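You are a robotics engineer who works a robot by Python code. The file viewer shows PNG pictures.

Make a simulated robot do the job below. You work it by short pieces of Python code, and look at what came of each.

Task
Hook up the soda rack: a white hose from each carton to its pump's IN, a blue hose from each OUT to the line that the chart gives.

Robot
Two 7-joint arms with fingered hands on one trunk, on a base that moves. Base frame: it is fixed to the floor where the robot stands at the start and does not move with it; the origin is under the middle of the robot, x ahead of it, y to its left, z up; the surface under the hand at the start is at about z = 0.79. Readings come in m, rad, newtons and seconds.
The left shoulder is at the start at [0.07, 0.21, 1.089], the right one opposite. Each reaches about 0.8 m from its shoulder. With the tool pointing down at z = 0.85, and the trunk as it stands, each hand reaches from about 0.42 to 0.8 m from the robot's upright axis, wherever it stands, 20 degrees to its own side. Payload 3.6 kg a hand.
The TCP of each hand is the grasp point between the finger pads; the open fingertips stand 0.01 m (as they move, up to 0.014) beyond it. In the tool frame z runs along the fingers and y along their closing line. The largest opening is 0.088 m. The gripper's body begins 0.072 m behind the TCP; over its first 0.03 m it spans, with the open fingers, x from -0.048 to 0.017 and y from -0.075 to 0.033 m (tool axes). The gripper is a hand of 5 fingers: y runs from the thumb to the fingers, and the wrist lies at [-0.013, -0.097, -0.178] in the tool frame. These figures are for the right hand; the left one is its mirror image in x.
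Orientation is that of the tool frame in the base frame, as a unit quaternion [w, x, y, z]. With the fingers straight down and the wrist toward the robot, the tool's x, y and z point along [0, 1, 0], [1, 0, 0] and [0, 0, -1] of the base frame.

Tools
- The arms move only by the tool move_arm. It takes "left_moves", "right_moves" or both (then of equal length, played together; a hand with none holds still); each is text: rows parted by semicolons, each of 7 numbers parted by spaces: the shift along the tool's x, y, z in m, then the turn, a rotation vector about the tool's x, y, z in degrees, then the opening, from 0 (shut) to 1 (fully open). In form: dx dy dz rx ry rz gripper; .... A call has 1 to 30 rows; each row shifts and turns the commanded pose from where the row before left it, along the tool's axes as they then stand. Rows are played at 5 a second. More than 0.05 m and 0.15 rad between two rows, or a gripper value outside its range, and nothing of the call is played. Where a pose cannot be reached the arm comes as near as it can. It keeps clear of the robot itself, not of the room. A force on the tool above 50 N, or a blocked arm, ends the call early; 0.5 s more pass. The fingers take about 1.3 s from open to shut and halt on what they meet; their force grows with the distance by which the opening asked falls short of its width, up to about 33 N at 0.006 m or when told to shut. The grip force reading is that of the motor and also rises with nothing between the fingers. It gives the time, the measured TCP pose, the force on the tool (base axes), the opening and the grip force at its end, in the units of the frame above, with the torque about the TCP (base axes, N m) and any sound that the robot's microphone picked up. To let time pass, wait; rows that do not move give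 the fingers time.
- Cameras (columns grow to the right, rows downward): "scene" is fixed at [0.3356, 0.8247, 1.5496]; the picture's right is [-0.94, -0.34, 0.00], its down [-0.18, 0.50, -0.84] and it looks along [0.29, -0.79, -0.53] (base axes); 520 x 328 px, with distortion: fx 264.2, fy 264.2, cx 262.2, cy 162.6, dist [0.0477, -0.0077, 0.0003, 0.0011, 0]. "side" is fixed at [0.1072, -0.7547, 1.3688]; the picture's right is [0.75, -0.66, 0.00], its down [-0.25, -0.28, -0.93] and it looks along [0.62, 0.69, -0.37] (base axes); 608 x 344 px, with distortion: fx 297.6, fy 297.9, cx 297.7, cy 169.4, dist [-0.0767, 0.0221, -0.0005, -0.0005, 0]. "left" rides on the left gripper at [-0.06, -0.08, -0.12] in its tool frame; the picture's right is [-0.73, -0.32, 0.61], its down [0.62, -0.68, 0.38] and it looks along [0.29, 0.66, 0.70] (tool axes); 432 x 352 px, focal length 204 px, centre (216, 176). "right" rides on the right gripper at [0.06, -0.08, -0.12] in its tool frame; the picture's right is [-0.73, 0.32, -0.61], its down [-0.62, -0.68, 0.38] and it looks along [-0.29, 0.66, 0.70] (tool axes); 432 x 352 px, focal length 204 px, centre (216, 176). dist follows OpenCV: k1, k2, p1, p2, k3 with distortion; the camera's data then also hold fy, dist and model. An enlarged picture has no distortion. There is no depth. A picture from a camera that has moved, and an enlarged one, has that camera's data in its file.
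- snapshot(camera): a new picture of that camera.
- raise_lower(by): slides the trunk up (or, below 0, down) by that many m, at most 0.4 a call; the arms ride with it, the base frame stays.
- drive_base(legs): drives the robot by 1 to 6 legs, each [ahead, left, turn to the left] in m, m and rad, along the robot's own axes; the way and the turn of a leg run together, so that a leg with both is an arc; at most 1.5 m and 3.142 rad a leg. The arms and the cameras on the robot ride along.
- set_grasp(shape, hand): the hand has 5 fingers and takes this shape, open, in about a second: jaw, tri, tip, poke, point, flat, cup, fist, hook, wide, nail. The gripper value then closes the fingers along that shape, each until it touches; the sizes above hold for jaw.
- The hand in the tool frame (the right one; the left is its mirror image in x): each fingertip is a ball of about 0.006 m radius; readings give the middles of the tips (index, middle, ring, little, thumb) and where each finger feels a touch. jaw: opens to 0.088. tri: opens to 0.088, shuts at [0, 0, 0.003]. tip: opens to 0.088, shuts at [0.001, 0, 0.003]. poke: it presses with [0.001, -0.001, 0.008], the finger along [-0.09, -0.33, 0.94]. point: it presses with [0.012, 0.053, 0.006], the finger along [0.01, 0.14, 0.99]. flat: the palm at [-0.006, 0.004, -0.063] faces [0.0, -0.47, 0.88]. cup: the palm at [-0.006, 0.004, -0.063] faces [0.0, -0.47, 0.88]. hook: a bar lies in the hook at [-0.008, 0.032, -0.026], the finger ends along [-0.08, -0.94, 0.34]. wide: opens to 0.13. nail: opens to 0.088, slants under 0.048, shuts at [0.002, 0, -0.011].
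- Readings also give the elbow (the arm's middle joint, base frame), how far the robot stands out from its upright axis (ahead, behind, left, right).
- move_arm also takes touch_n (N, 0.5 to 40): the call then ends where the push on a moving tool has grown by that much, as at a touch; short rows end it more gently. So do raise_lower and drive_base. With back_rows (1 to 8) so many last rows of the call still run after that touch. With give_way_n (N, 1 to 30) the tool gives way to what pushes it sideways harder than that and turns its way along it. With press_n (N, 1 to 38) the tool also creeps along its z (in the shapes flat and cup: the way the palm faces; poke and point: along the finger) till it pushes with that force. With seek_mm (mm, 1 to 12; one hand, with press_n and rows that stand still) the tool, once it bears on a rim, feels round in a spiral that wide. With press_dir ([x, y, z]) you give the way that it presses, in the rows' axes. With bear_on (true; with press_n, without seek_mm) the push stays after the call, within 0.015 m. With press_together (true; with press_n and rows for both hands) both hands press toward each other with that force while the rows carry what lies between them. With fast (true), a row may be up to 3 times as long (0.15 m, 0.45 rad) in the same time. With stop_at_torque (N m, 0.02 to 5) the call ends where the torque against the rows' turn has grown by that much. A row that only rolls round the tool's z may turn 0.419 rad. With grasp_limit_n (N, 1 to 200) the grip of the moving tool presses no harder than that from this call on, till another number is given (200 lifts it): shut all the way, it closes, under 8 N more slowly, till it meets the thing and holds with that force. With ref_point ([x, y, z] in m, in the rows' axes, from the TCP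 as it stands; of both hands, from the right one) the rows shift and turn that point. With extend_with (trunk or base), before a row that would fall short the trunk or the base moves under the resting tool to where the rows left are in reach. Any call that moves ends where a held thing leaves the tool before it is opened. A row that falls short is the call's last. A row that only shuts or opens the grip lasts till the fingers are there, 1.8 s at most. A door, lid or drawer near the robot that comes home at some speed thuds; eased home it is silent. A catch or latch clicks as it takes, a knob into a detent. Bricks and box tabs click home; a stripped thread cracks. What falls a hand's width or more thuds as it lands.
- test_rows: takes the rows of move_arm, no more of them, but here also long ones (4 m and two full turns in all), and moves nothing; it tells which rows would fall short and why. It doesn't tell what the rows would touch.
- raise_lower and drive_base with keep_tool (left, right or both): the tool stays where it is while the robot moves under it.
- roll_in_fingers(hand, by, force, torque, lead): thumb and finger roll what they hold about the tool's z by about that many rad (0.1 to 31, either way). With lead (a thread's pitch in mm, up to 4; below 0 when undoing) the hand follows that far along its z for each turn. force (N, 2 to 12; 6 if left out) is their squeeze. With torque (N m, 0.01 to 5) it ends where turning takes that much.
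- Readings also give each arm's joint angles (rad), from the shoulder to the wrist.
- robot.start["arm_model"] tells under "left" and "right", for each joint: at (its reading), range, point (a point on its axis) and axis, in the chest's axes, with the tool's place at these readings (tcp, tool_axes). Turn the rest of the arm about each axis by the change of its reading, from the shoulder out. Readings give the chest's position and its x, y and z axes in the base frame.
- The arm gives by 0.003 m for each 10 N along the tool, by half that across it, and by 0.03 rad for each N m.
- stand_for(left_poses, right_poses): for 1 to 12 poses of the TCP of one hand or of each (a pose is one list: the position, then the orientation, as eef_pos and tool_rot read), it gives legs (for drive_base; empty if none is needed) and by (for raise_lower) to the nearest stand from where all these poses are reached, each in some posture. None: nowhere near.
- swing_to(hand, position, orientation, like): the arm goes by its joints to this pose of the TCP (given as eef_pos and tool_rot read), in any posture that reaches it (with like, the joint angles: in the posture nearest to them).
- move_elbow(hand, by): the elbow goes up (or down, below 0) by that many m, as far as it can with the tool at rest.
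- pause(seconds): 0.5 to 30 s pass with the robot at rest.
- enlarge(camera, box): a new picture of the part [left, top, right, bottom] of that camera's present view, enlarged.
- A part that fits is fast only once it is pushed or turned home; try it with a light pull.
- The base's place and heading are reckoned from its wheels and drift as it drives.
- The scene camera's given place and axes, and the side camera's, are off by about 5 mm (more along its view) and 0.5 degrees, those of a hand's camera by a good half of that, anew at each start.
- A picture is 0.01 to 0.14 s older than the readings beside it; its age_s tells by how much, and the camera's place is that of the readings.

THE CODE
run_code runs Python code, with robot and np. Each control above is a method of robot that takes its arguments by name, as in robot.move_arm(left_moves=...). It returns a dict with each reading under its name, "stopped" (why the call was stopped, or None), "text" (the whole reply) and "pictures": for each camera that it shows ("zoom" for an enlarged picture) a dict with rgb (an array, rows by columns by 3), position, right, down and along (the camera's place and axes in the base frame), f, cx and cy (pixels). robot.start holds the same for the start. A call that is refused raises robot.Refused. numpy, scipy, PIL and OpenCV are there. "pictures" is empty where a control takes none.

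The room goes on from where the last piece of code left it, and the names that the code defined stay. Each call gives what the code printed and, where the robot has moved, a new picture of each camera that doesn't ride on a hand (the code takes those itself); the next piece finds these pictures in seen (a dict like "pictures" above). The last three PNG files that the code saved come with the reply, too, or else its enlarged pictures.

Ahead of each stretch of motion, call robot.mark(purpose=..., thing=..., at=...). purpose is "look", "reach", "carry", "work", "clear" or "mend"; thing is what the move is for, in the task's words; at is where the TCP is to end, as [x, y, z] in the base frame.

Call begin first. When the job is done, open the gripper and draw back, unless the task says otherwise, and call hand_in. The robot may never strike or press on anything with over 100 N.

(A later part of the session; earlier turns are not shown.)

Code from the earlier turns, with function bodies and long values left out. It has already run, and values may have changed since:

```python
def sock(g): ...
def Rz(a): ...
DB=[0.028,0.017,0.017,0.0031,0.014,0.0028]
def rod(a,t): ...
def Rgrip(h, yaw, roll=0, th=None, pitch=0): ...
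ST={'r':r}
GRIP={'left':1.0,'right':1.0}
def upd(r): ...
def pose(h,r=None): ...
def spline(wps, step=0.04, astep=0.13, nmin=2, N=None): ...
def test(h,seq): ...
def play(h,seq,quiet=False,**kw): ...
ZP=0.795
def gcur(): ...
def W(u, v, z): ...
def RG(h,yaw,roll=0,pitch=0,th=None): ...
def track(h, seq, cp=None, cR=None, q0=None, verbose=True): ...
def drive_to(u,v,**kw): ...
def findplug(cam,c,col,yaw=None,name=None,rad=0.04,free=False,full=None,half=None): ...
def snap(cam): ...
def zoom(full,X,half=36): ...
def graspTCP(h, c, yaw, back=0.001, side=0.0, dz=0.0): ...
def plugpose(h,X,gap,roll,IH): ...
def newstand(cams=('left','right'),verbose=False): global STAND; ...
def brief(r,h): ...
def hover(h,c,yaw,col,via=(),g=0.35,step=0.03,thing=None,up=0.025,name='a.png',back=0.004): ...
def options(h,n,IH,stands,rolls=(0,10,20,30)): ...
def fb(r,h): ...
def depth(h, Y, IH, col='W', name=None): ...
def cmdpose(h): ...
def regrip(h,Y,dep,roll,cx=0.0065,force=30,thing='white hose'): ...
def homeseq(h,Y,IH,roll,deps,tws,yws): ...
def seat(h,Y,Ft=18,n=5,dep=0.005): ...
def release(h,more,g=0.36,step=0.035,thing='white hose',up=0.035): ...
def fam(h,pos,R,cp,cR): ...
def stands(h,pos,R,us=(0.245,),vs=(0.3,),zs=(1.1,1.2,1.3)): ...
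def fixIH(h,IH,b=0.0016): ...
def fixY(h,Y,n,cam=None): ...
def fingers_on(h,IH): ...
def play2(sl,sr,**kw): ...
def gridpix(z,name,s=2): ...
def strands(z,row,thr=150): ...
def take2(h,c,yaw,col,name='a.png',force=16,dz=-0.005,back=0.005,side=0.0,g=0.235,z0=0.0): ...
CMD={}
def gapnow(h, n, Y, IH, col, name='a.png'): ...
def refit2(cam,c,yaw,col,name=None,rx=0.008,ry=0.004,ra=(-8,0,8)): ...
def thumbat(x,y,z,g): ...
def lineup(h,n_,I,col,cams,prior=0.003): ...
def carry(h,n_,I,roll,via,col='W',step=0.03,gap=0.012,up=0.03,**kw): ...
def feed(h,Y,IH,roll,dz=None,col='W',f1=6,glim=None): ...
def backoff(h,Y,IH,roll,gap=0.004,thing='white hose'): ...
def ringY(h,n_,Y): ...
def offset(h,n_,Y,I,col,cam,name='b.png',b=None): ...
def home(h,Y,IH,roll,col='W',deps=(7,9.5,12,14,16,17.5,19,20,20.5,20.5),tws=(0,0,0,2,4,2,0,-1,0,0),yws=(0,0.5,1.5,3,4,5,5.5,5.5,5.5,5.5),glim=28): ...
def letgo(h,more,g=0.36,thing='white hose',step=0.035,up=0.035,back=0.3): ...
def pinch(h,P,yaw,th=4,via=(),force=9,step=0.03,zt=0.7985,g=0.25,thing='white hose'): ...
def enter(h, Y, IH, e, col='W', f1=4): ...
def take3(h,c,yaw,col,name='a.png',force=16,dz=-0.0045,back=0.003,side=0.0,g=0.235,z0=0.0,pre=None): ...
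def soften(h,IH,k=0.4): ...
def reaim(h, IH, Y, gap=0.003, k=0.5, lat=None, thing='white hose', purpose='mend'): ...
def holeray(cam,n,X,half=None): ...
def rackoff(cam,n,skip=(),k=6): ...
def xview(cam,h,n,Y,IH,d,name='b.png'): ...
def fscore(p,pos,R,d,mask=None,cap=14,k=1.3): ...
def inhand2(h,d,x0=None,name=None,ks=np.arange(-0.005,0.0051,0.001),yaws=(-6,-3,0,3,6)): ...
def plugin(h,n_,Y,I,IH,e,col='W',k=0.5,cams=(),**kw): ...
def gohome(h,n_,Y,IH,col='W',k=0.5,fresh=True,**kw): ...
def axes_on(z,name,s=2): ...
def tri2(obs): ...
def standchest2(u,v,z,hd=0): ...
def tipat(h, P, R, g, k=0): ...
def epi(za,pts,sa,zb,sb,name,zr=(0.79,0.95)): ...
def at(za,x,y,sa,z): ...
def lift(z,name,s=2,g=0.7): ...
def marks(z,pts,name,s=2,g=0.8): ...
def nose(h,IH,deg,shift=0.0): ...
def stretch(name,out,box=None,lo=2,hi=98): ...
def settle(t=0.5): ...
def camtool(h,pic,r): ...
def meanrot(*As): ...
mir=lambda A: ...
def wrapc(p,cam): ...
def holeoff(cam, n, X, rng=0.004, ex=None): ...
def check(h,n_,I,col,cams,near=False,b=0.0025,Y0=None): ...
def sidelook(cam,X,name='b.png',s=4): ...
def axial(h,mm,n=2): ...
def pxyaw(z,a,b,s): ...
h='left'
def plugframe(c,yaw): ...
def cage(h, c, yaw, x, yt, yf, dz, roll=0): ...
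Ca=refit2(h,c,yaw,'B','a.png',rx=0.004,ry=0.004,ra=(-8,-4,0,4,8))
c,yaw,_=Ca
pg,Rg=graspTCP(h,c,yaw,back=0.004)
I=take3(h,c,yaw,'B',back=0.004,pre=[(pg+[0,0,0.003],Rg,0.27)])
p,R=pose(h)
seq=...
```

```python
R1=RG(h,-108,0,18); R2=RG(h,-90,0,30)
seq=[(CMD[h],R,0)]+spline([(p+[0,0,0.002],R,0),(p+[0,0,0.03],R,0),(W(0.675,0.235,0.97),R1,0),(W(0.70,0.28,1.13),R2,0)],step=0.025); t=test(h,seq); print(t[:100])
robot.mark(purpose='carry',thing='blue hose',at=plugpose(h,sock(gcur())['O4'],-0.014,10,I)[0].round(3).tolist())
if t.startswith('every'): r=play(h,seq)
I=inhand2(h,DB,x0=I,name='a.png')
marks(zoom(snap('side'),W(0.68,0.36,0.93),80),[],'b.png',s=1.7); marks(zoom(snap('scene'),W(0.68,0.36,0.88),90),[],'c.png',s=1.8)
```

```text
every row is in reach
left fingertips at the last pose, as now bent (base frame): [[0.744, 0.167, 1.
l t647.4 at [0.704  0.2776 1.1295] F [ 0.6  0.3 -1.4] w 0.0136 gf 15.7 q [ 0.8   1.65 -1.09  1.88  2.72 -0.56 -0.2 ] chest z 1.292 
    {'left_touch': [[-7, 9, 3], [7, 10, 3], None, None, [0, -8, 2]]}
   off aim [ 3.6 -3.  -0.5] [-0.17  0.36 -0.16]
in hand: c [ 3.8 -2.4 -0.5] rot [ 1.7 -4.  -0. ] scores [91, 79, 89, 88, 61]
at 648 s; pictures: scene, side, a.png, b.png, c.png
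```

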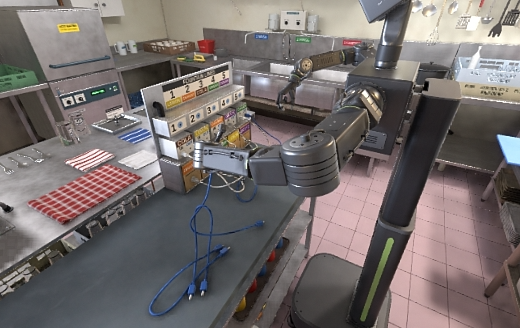

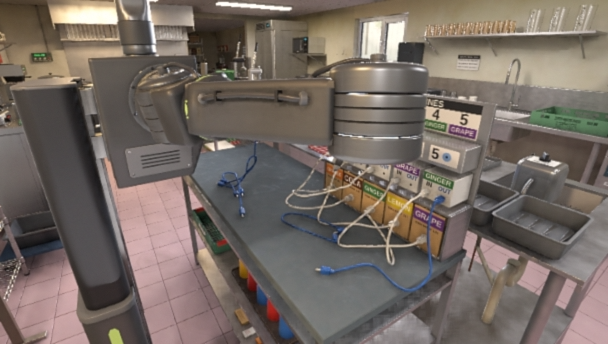

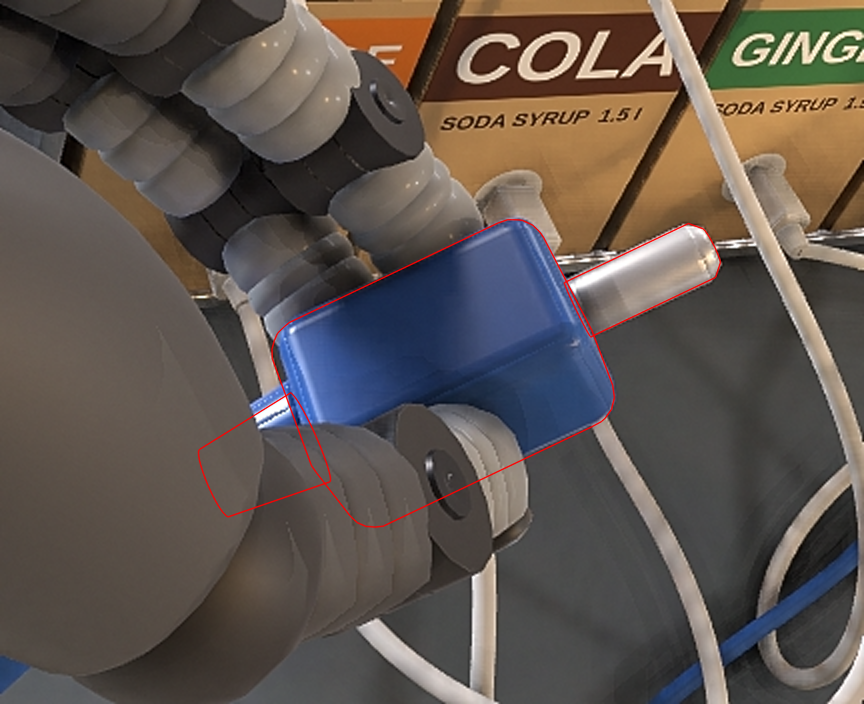

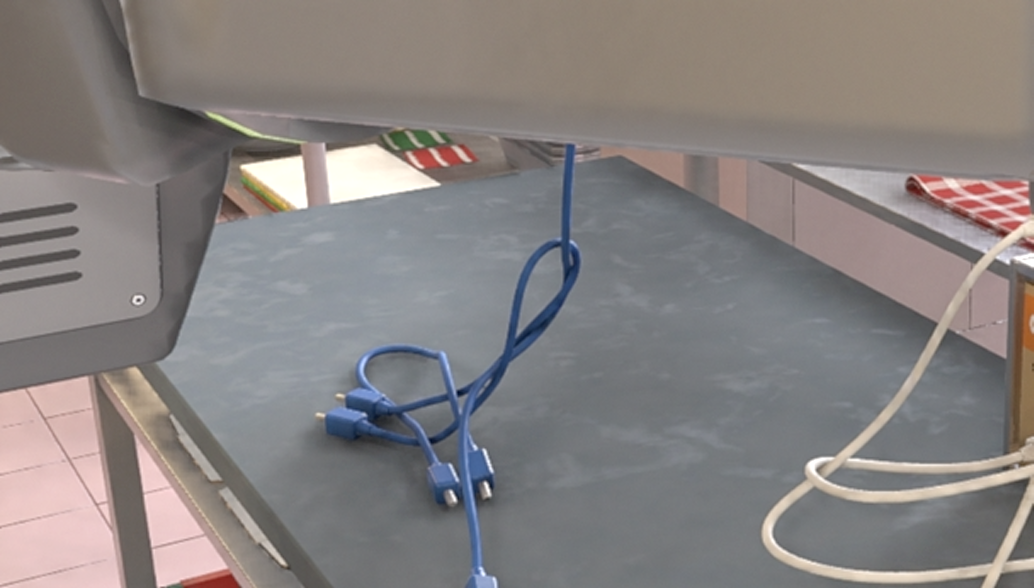

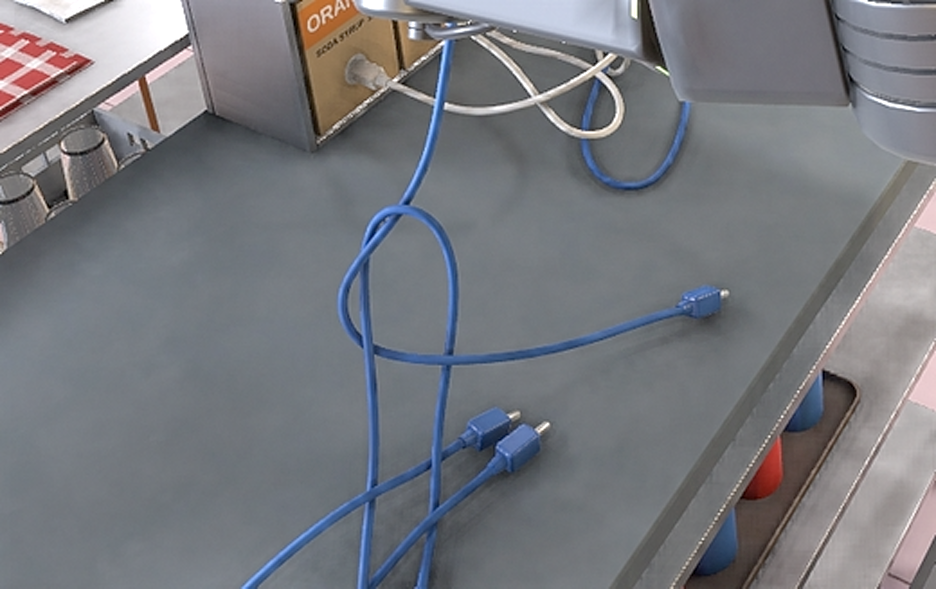

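```python
r=upd(robot.raise_lower(by=0.105)); brief(r,h)
p,R=pose(h); seq=spline([(p,R,0),(W(0.70,0.28,1.34),R2,0)],step=0.025); track(h,seq); t=test(h,seq); print(t[:100])
if t.startswith('every'): r=play(h,seq)
I=inhand2(h,DB,x0=I,name='a.png')
marks(zoom(snap('side'),W(0.68,0.36,0.98),80),[],'b.png',s=1.7); marks(zoom(snap('scene'),W(0.68,0.36,0.92),100),[],'c.png',s=1.8)
```

```text
l t650.0 at [0.7021 0.2759 1.2348] F [ 1.  -0.8 -1.1] w 0.0136 gf 16.2 q [ 0.81  1.65 -1.09  1.89  2.71 -0.57 -0.19] chest z 1.396 
    {'left_touch': [[-7, 9, 4], [7, 9, 3], None, None, [-1, -8, 2]]}
margins [16, 18, 20, 21, 22, 22] max step 0.09 end [ 0.63  1.76 -0.66  1.91  2.64 -0.7   0.1 ]
every row is in reach
left fingertips at the last pose, as now bent (base frame): [[0.741, 0.17, 1.3
l t652.7 at [0.6981 0.2808 1.3403] F [-0.3 -0.3 -2.4] w 0.0136 gf 16.4 q [ 0.88  1.72 -0.86  1.92  2.54 -0.73  0.18] chest z 1.396 
    {'left_touch': [[-7, 9, 4], [7, 9, 3], None, None, [0, -8, 2]]}
   off aim [-1.7  1.1  0.3] [ 0.09  0.05 -0.19]
in hand: c [ 4.2 -0.8 -3.1] rot [-6.7 -5.6  3.4] scores [87, 70, 71, 64, 74]
at 657 s; pictures: scene, side, a.png, b.png, c.png
```

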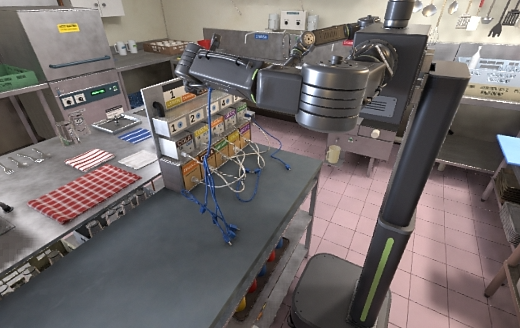

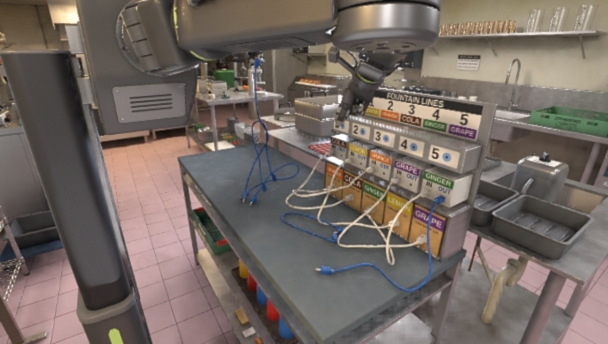

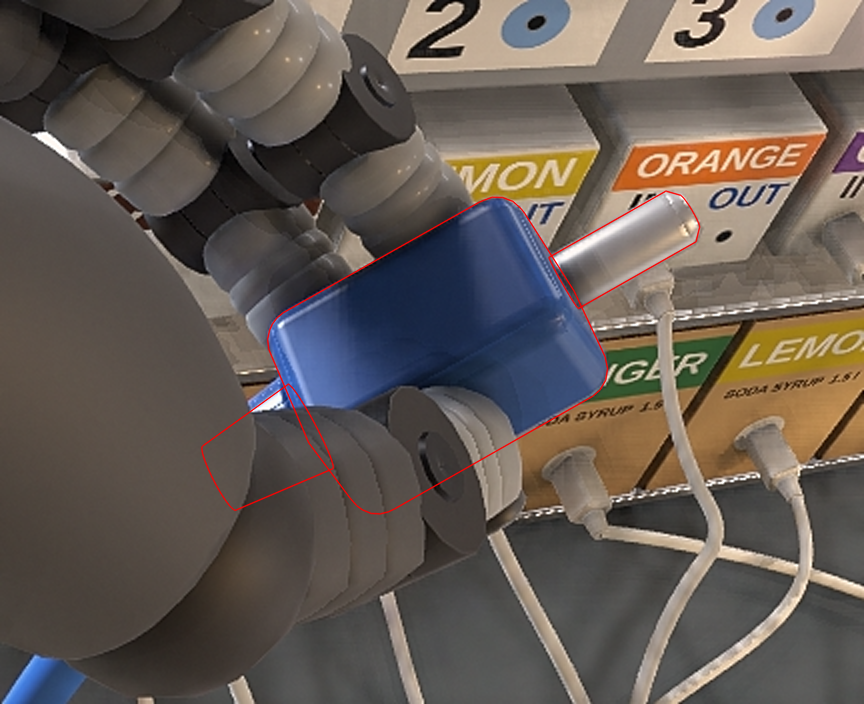

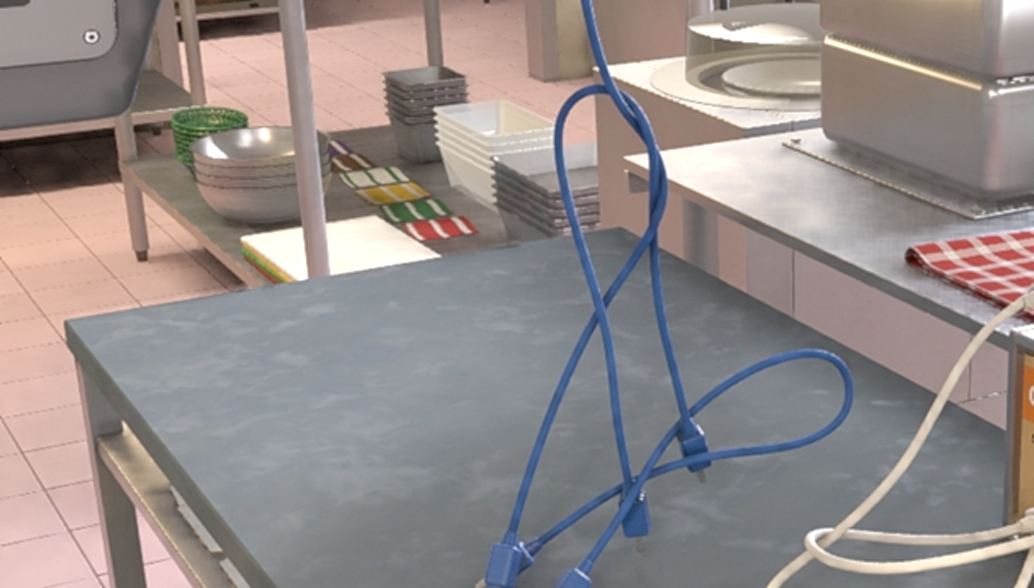

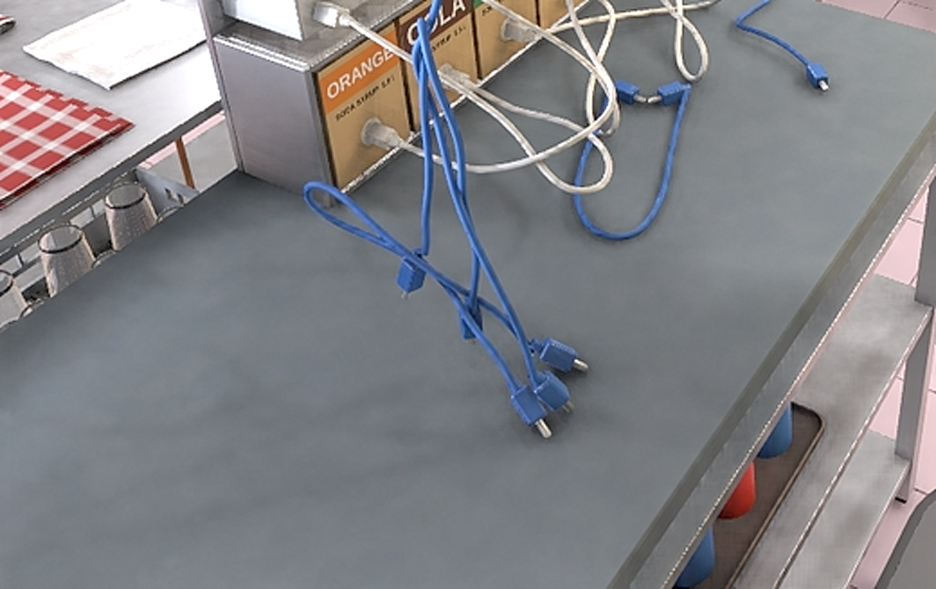

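```python
p,R=pose(h); R3=RG(h,-35,0,25)
seq=spline([(p,R,0),(W(0.77,0.42,1.335),RG(h,-65,0,30),0),(W(0.85,0.58,1.32),R3,0)],step=0.022,astep=0.1); track(h,seq); t=test(h,seq); print(t[:100])
robot.mark(purpose='mend',thing='blue hose',at=seq[-1][0].round(3).tolist())
if t.startswith('every'): r=play(h,seq)
I=inhand2(h,DB,x0=I,name='a.png')
marks(zoom(snap('side'),W(0.8,0.52,0.98),70),[],'b.png',s=1.7); marks(zoom(snap('scene'),W(0.8,0.52,0.92),110),[],'c.png',s=1.8)
```

```text
margins [30, 29, 27, 26, 25, 24, 24, 25, 26, 28, 31, 34, 37, 41, 33, 37, 39] max step 0.15 end [-0.76  1.9   0.44  1.03  2.47 -0.4   0.54]
every row is in reach
left fingertips at the last pose, as now bent (base frame): [[0.938, 0.455, 1.
l t665.1 at [0.8494 0.5812 1.3193] F [ 0.1  1.2 -0.7] w 0.0128 gf 15.9 q [ 1.08  1.34 -0.82  1.06  1.58 -0.71  0.86] chest z 1.399 
    {'left_touch': [[-6, 9, 3], [7, 8, 4], None, None, [0, -8, 2]]}
   off aim [-0.4  1.3 -0.7] [ 0.13 -0.19  0.11]
in hand: c [ 6.7  2.2 -3.7] rot [-4.6 -8.9 10.3] scores [51, 51, 50, 44, 48]
at 666 s; pictures: scene, side, a.png, b.png, c.png
```

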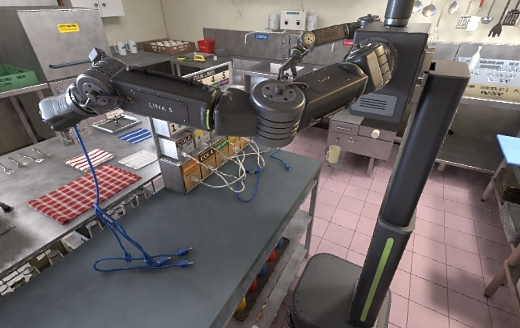

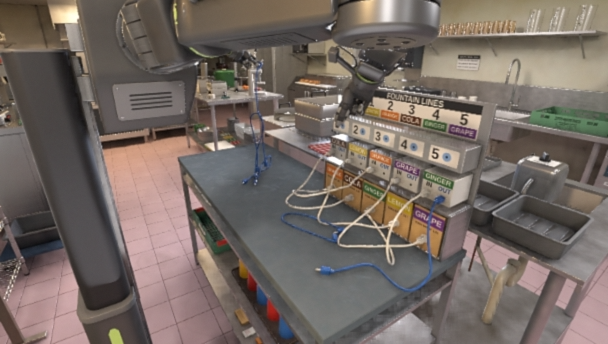

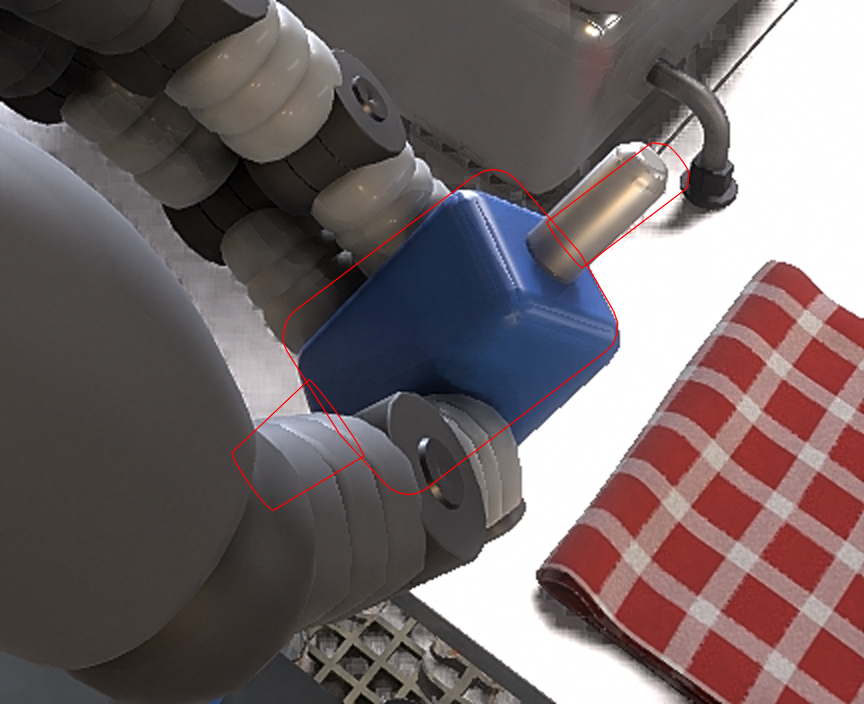

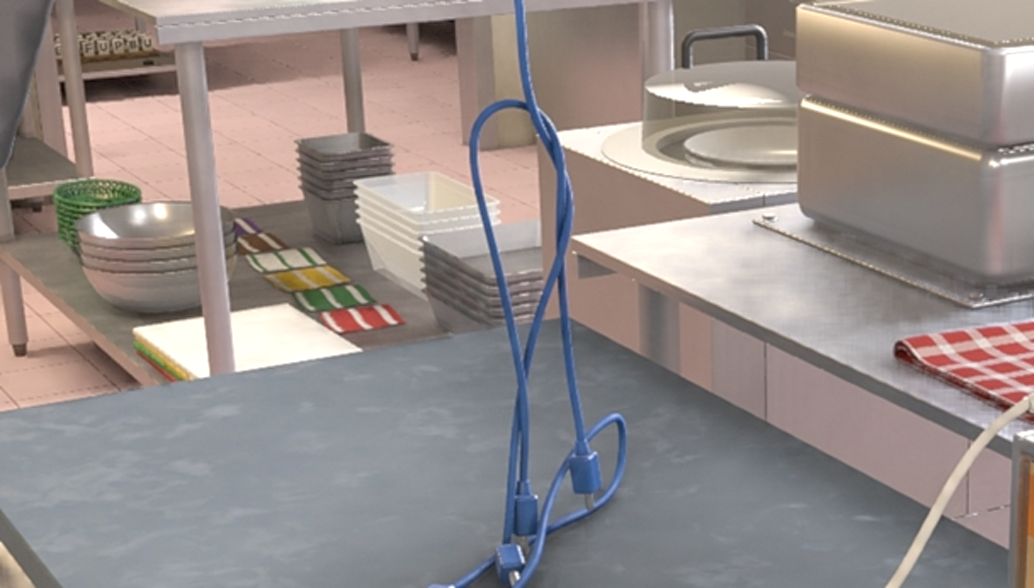

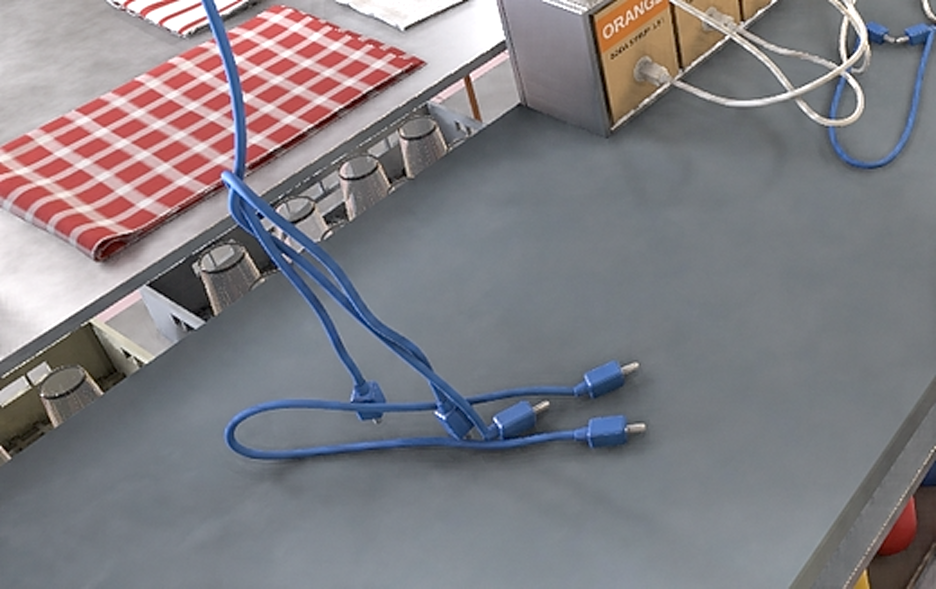

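```python
p,R=pose(h)
seq=spline([(p,R,0),(W(0.89,0.47,1.24),RG(h,-55,0,25),0),(W(0.915,0.37,1.09),RG(h,-75,0,15),0),(W(0.87,0.30,0.95),RG(h,-100,0,-5),0),(W(0.79,0.245,0.84),RG(h,-120,0,-20),0)],step=0.026,astep=0.1); track(h,seq); t=test(h,seq); print(t[:100],len(seq))
if t.startswith('every'): r=play(h,seq)
R0=Rgrip(h,0).T; I=inhand2(h,DB,x0=(R0@np.array([0.003,0,-0.005]),R0@rod([0,1,0],np.radians(-35))),name='a.png')
marks(zoom(snap('side'),W(0.82,0.42,0.85),60),[],'b.png',s=1.7); marks(zoom(snap('scene'),W(0.82,0.45,0.82),90),[],'c.png',s=1.8)
```

```text
out of reach [0.9019 0.3341 1.0198]
every row is in reach
left fingertips at the last pose, as now bent (base frame): [[0.821, 0.114, 0. 28
l t672.7 at [0.7932 0.2434 0.842 ] F [ 0.4  0.2 -0.2] w 0.0146 gf 10.8 q [ 0.6   0.58 -0.94  0.75  1.72 -0.56 -0.92] chest z 1.397 
    {'left_touch': [[-7, 9, 2], [8, 9, 2], None, None, [-1, -8, 2]]}
   off aim [ 2.9 -2.1  2. ] [-0.1   0.33  0.16]
in hand: c [ 6.5  0.6 -5.4] rot [ -4.9 -31.8   1.2] scores [80, 86, 79, 79, 78]
at 677 s; pictures: scene, side, a.png, b.png, c.png
```

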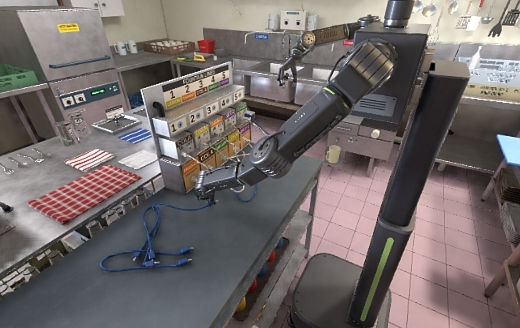

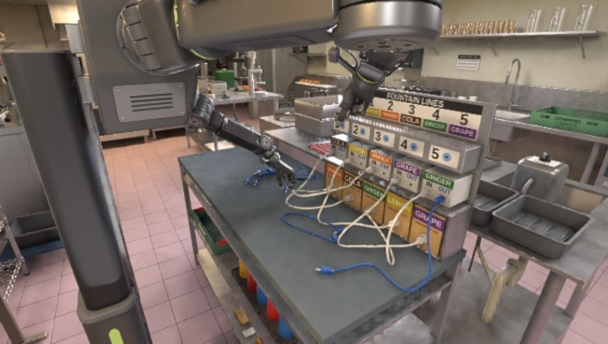

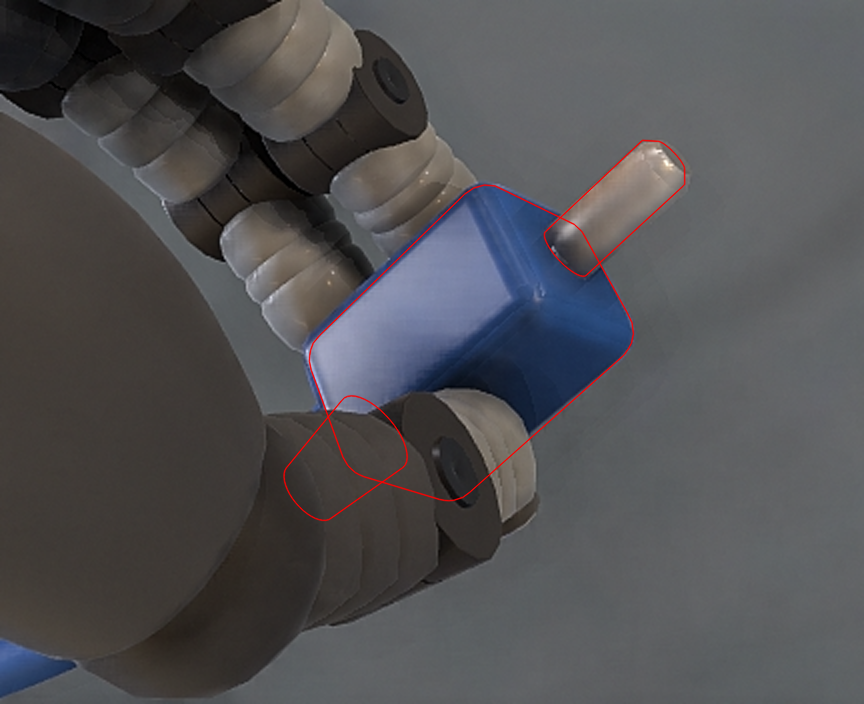

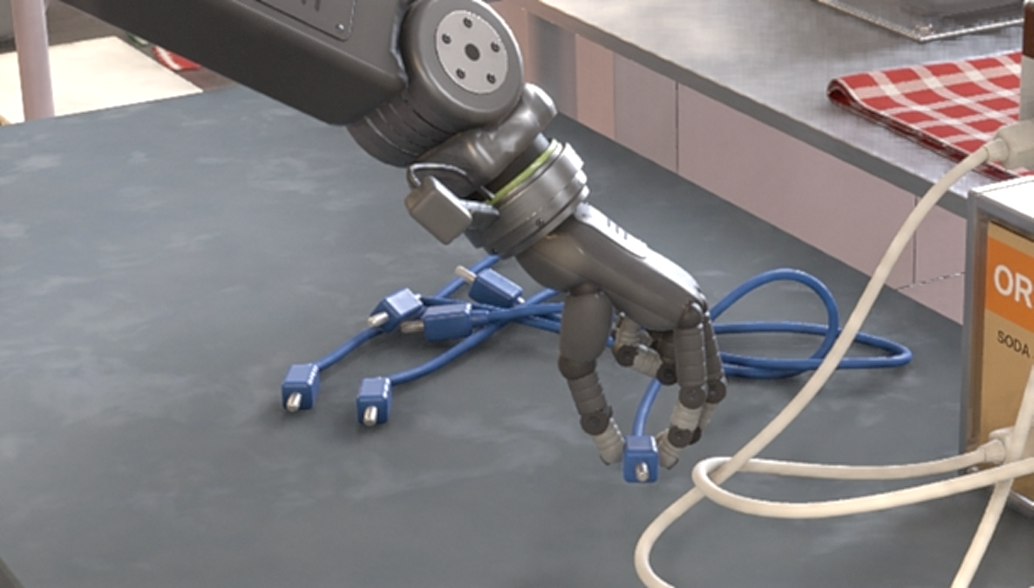

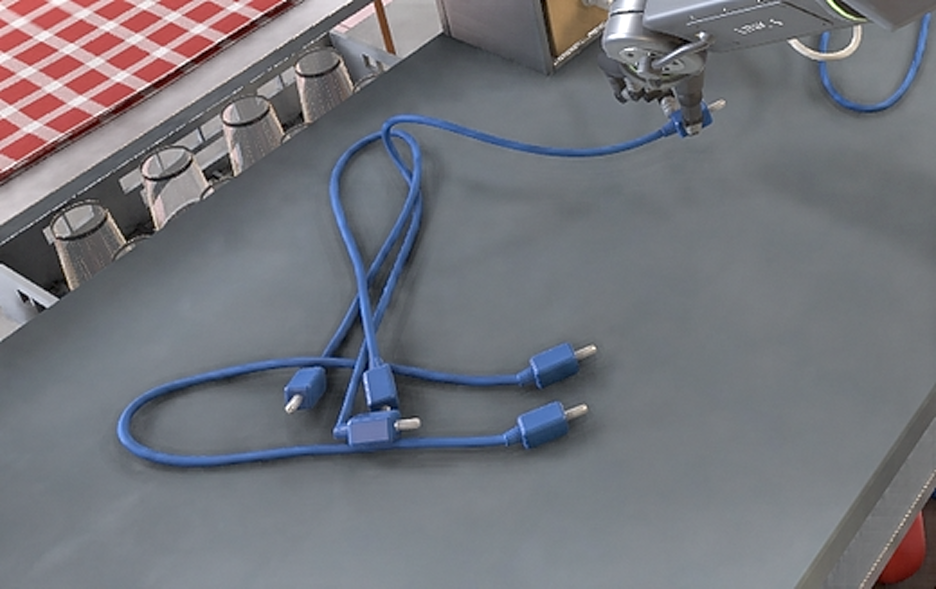

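```python
IH=fixIH(h,I,0.001); p,R=pose(h); y1=np.radians(-122)+gcur()[2]; Rp_=Rz(y1)@rod([0,1,0],np.radians(-2)); R1=Rp_@IH[1].T; c1=W(0.785,0.238,ZP+0.001); p1=c1-R1@IH[0]
tips=np.array(ST['r']['left_fingertips']); print((p1+tips@R1.T)[:,2].round(4))
pg,Rg=graspTCP(h,np.r_[c1[:2],ZP],y1,back=0.004)
seq=spline([(p,R,0),(p1+[0,0,0.012],R1,0),(p1,R1,0)],step=0.012)+[(p1,R1,0.33),(p1,R1,0.33)]+spline([(p1,R1,0.33),(pg+[0,0,0.014],Rg,0.33)],step=0.01,astep=0.13)[1:]
t=test(h,seq); print(t[:60],len(seq))
if t.startswith('every'): r=play(h,seq)
marks(zoom(snap(h),c1,70),[],'b.png'); Ca=refit2(h,np.r_[c1[:2],ZP],y1,'B','a.png',rx=0.012,ry=0.006,ra=(-16,-8,0,8,16))
```

```text
[0.8066 0.807  0.8639 0.8692 0.8054]
left hand would fall short: row 10, 11, 12 (row 10: the arm  14
refit [0.7868 0.2418 0.7987] yaw -112.8 moved [0.4 1.2 0. ] score 15
at 686 s; pictures: scene, side, b.png, a.png
```

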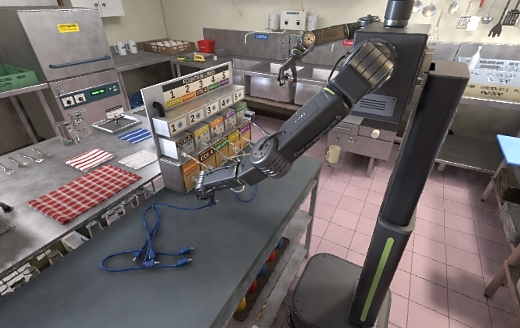

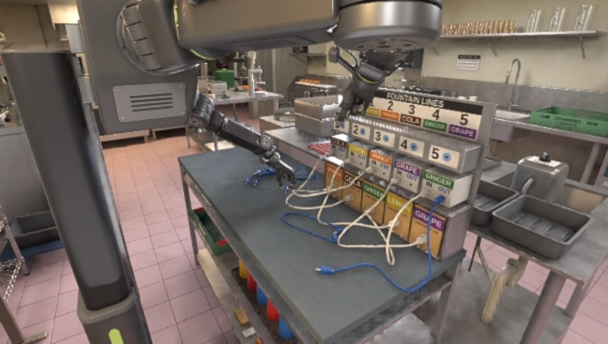

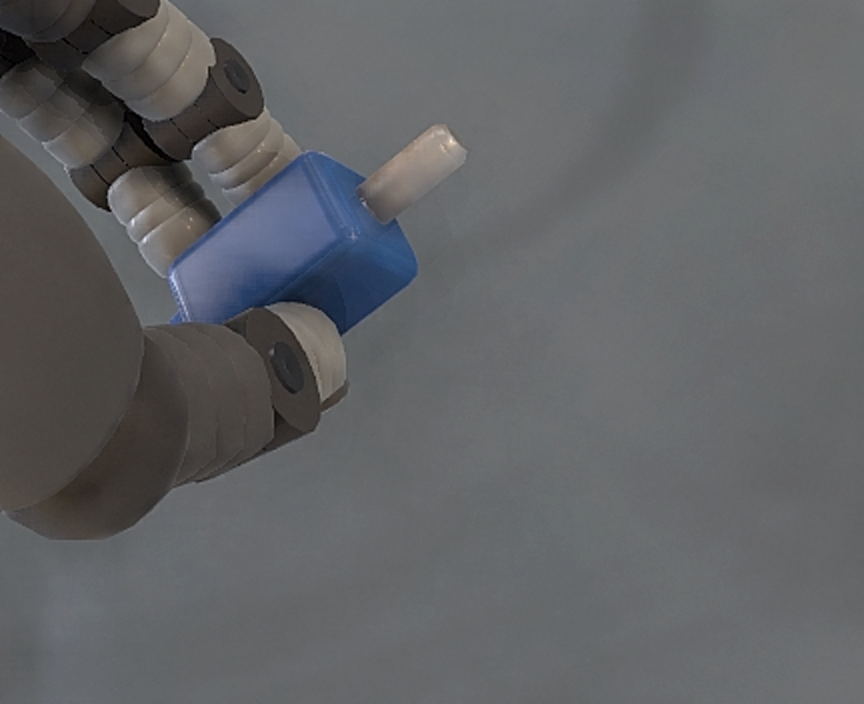

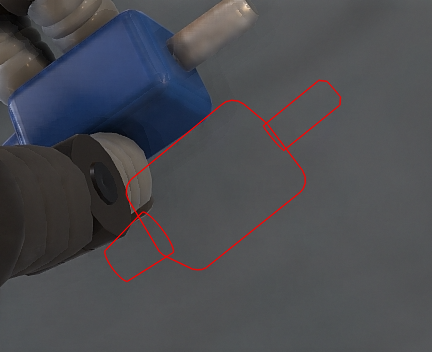

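```python
r=upd(robot.raise_lower(by=-0.15,keep_tool='left')); brief(r,h)
p,R=pose(h)
seq=spline([(p,R,0),(p1+[0,0,0.012],R1,0),(p1,R1,0)],step=0.012)+[(p1,R1,0.33),(p1,R1,0.33)]+spline([(p1,R1,0.33),(pg+[0,0,0.014],Rg,0.33)],step=0.01,astep=0.13)[1:]
t=test(h,seq); print(t[:60],len(seq))
if t.startswith('every'): r=play(h,seq)
marks(zoom(snap(h),c1,70),[],'b.png'); Ca=refit2(h,np.r_[c1[:2],ZP],y1,'B','a.png',rx=0.012,ry=0.006,ra=(-16,-8,0,8,16))
```

```text
l t692.5 at [0.7923 0.2434 0.8426] F [-0.5  0.2 -0.3] w 0.0137 gf 10.7 q [ 0.73  0.96 -1.06  1.41  1.43 -0.67 -0.24] chest z 1.25 
    {'left_touch': [[-7, 9, 3], [7, 10, 3], None, None, [-1, -8, 2]]}
every row is in reach
left fingertips at the last pose, as n 14
l t696.5 at [0.7863 0.2422 0.816 ] F [0.4 0.5 0.9] w 0.0285 gf 0.0 q [ 0.7   0.78 -0.93  0.97  1.94 -0.94 -0.74] chest z 1.25 
   off aim [-1.2 -0.1 -1.5] [-0.06 -0.21 -0.1 ]
refit [0.7729 0.2305 0.7987] yaw -144.0 moved [-0.8 -0.4  0. ] score 17
at 696 s; pictures: scene, side, b.png, a.png
```

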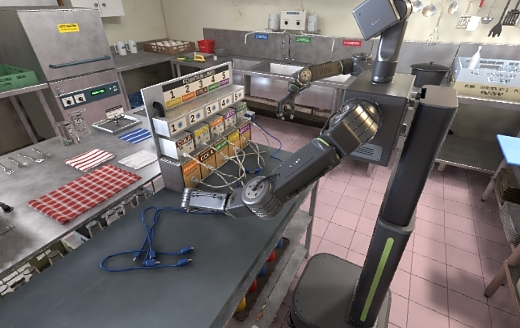

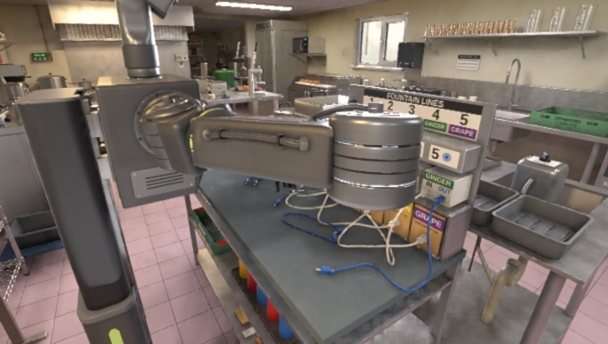

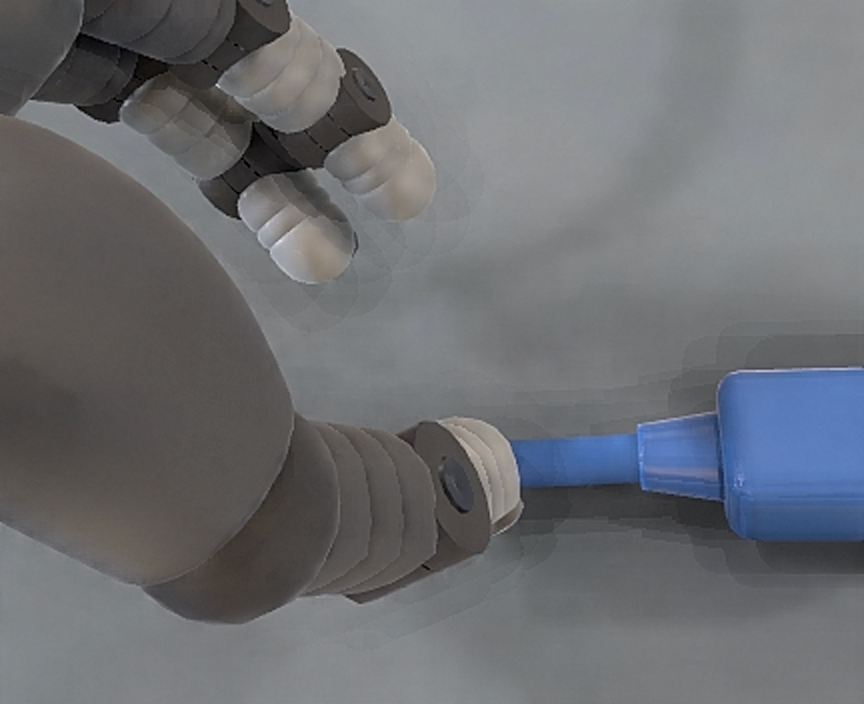

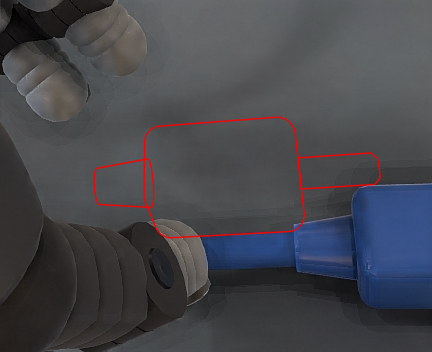

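```python
c,yaw=findplug(h,W(0.742,0.215,ZP),'B',yaw=np.radians(-147)+gcur()[2],name='b.png',rad=0.02)
res=hover(h,c,yaw,'B',step=0.02,up=0.016)
```

```text
plug B left [0.735  0.2215 0.7987] yaw -146.7 moved [-5.9  7.5  0. ] score 58 
margins [39, 38, 36, 32, 28] max step 0.09 end [ 0.88  0.79 -1.28  0.95  2.17 -1.13 -1.07]
l t697.9 at [0.7389 0.2246 0.821 ] F [-0.4  0.1  0.4] w 0.0302 gf 0.1 q [ 0.75  0.77 -1.    0.97  1.96 -1.21 -1.02] chest z 1.25 
   off aim [-0.2  0.1  1.5] [ 0.03 -0.   -0.04]
refit [0.7353 0.2211 0.7987] yaw -147.4 moved [ 0.2 -0.4  0. ] score 47
at 698 s; pictures: scene, side, b.png, a.png
```

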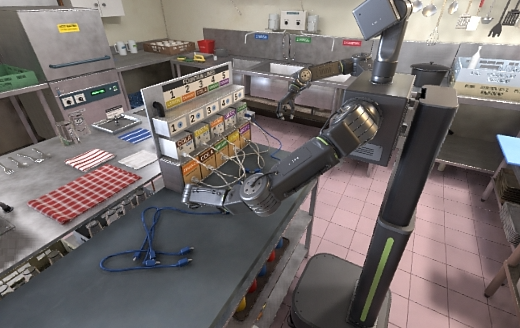

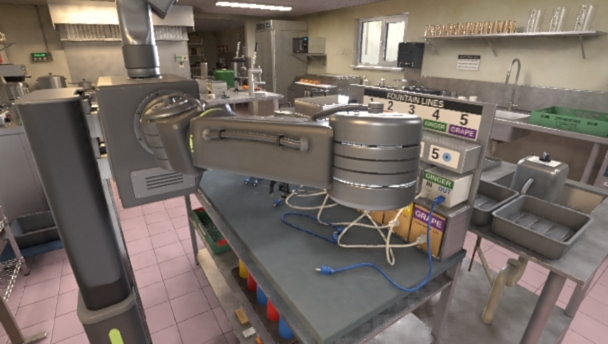

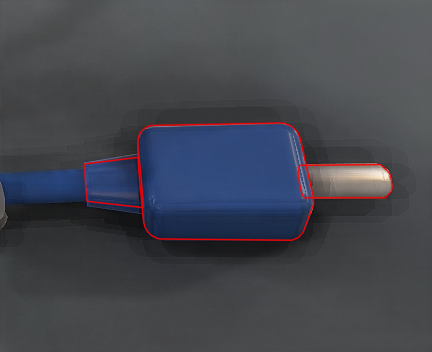

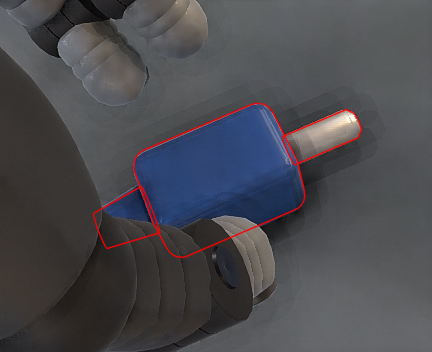

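```python
c,yaw,_=res
I=take3(h,c,yaw,'B',back=0.004)
options(h,'O1',fixIH(h,I,0.001),[(0.245,v,1.25) for v in(-0.16,-0.2,-0.24,-0.28)],rolls=(0,6,12))
marks(zoom(snap('scene'),W(0.82,0.42,0.82),90),[],'c.png',s=1.8)
```

```text
l t700.6 at [0.7402 0.2224 0.8015] F [ 0.3 -2.   9.6] w 0.0118 gf 15.9 q [ 0.75  0.7  -0.99  0.85  1.96 -1.23 -1.09] chest z 1.251 
    {'left_touch': [[-7, 9, 4], [9, 12, 5], None, None, [0, -8, 3]]}
   off aim [ 0.5 -1.8  2.5] [-0.31  0.01  0.25]
in hand: c [ 4.  -0.7 -1.4] rot [ 1.6  0.7 -3.4] scores [90, 92, 71, 92, 92]
   depth bias vs table 1.6
   tips in plug frame (index,middle,thumb) [[4.1, 12.5, 2.2], [-9.2, 13.0, -2.8], [-2.8, -11.5, 1.0]]
(0.245, -0.16, 1.25) {0: [0.19, 0.25], 6: [0.25, 0.28], 12: [0.29, 0.28]}
(0.245, -0.2, 1.25) {0: [0.22, 0.26], 6: [0.26, 0.27], 12: [0.3, 0.27]}
(0.245, -0.24, 1.25) {0: [0.24, 0.24], 6: [0.29, 0.24], 12: [0.33, 0.23]}
(0.245, -0.28, 1.25) {0: [0.28, 0.2], 6: [0.33, 0.18], 12: [0.37, 0.16]}
at 701 s; pictures: scene, side, a.png, c.png
```

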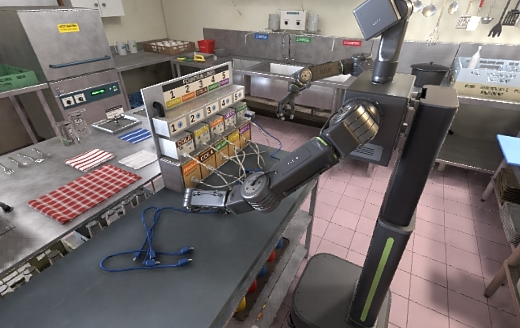

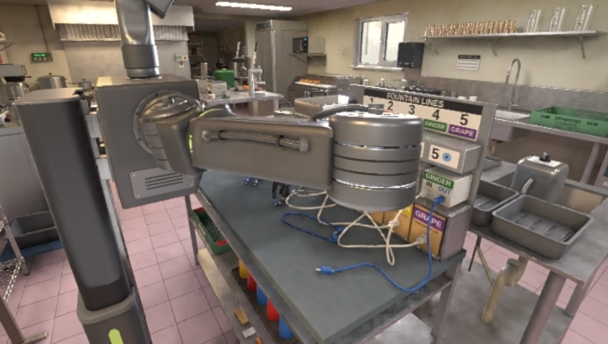

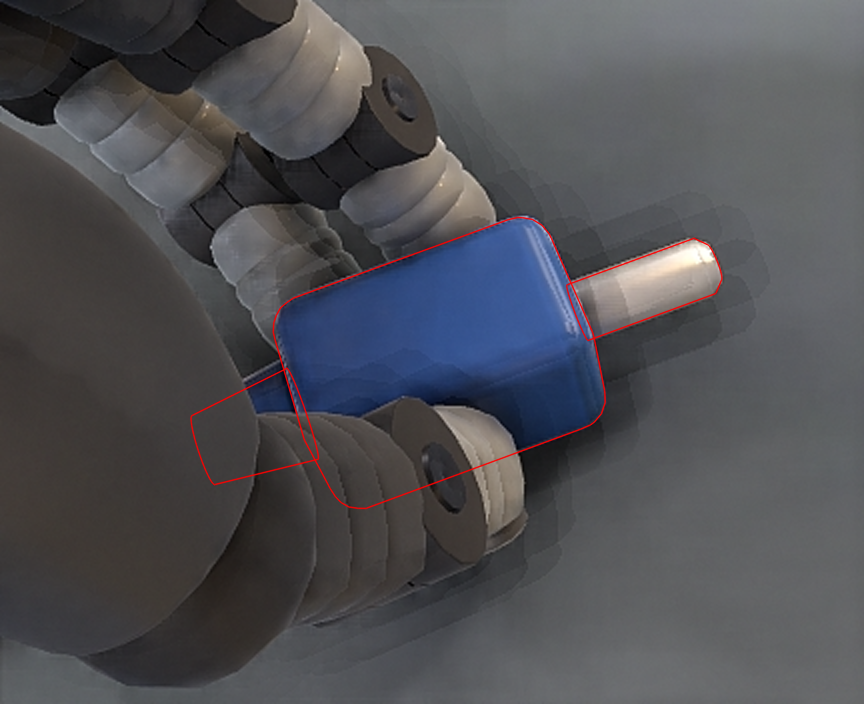

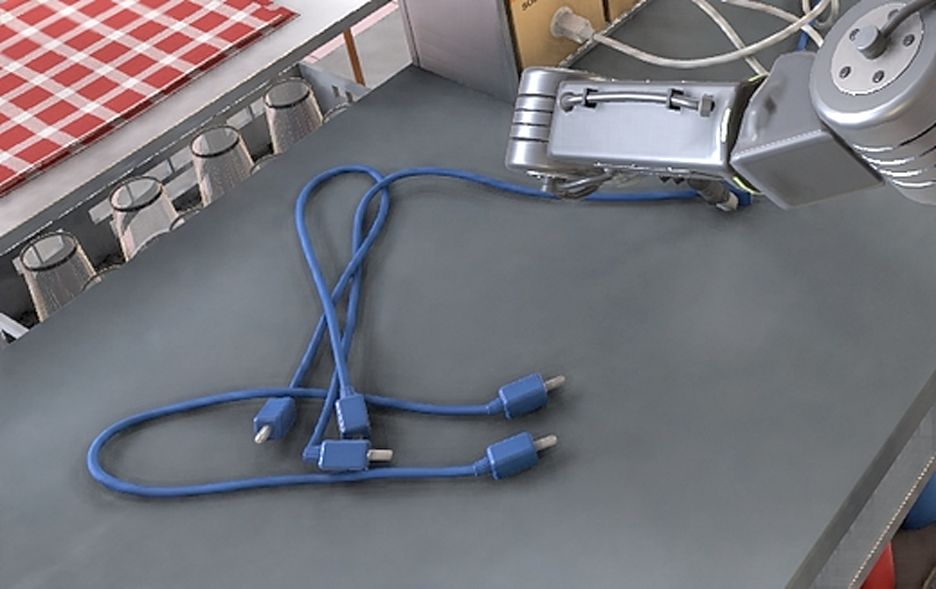

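```python
p,R=pose(h); R1=RG(h,-50,5)
seq=[(CMD[h],R,0)]+spline([(p+[0,0,0.002],R,0),(p+[0,0,0.03],R,0),(W(0.755,0.26,0.91),RG(h,-105),0),(W(0.775,0.30,0.985),R1,0)],step=0.025,astep=0.12); track(h,seq); t=test(h,seq); print(t[:60])
robot.mark(purpose='carry',thing='blue hose',at=plugpose(h,sock(gcur())['O1'],-0.014,8,I)[0].round(3).tolist())
if t.startswith('every'):
    r=play(h,seq); r=drive_to(0.245,-0.19); newstand()
    I=inhand2(h,DB,x0=I,name='a.png'); marks(zoom(snap('scene'),W(0.84,0.35,0.86),90),[],'c.png',s=1.8); marks(snap('right'),[sock(gcur())['O1']],'b.png')
```

```text
margins [22, 24, 24, 29, 34, 42, 50, 57, 63, 67, 70, 70, 69, 65, 59, 52, 44, 37, 32] max step 0.22 end [ 0.38  1.17 -0.49  1.95  0.74 -1.09  1.52]
every row is in reach
left fingertips at the last pose, as n
l t705.8 at [0.777  0.2992 0.9844] F [-1.  -0.1  0.4] w 0.0106 gf 10.5 q [ 0.72  1.3  -0.92  1.96  0.77 -0.99  1.66] chest z 1.247 
    {'left_touch': [[-8, 8, 3], [8, 10, 3], None, None, [0, -8, 3]]}
   off aim [ 1.8 -1.1 -0.6] [ 0.38  0.19 -0.25]
drove [ 0.001 -0.15 ] 0 now [ 0.246 -0.187  1.248] hd -0.0088 [0.2051, -0.2163, -0.167] t 708.0 
left ['O1', 'O2']
right ['O1', 'O2', 'L2', 'O3', 'L3', 'L4', 'L5']
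stand 7 rack moved [-0.  -1.8  0.6] base at [ 0.246 -0.185  1.248]
in hand: c [ 4.  -1.1 -3.4] rot [-20.8  -1.6   4.4] scores [92, 77, 94, 59, 92]
at 712 s; pictures: scene, side, a.png, c.png, b.png
```

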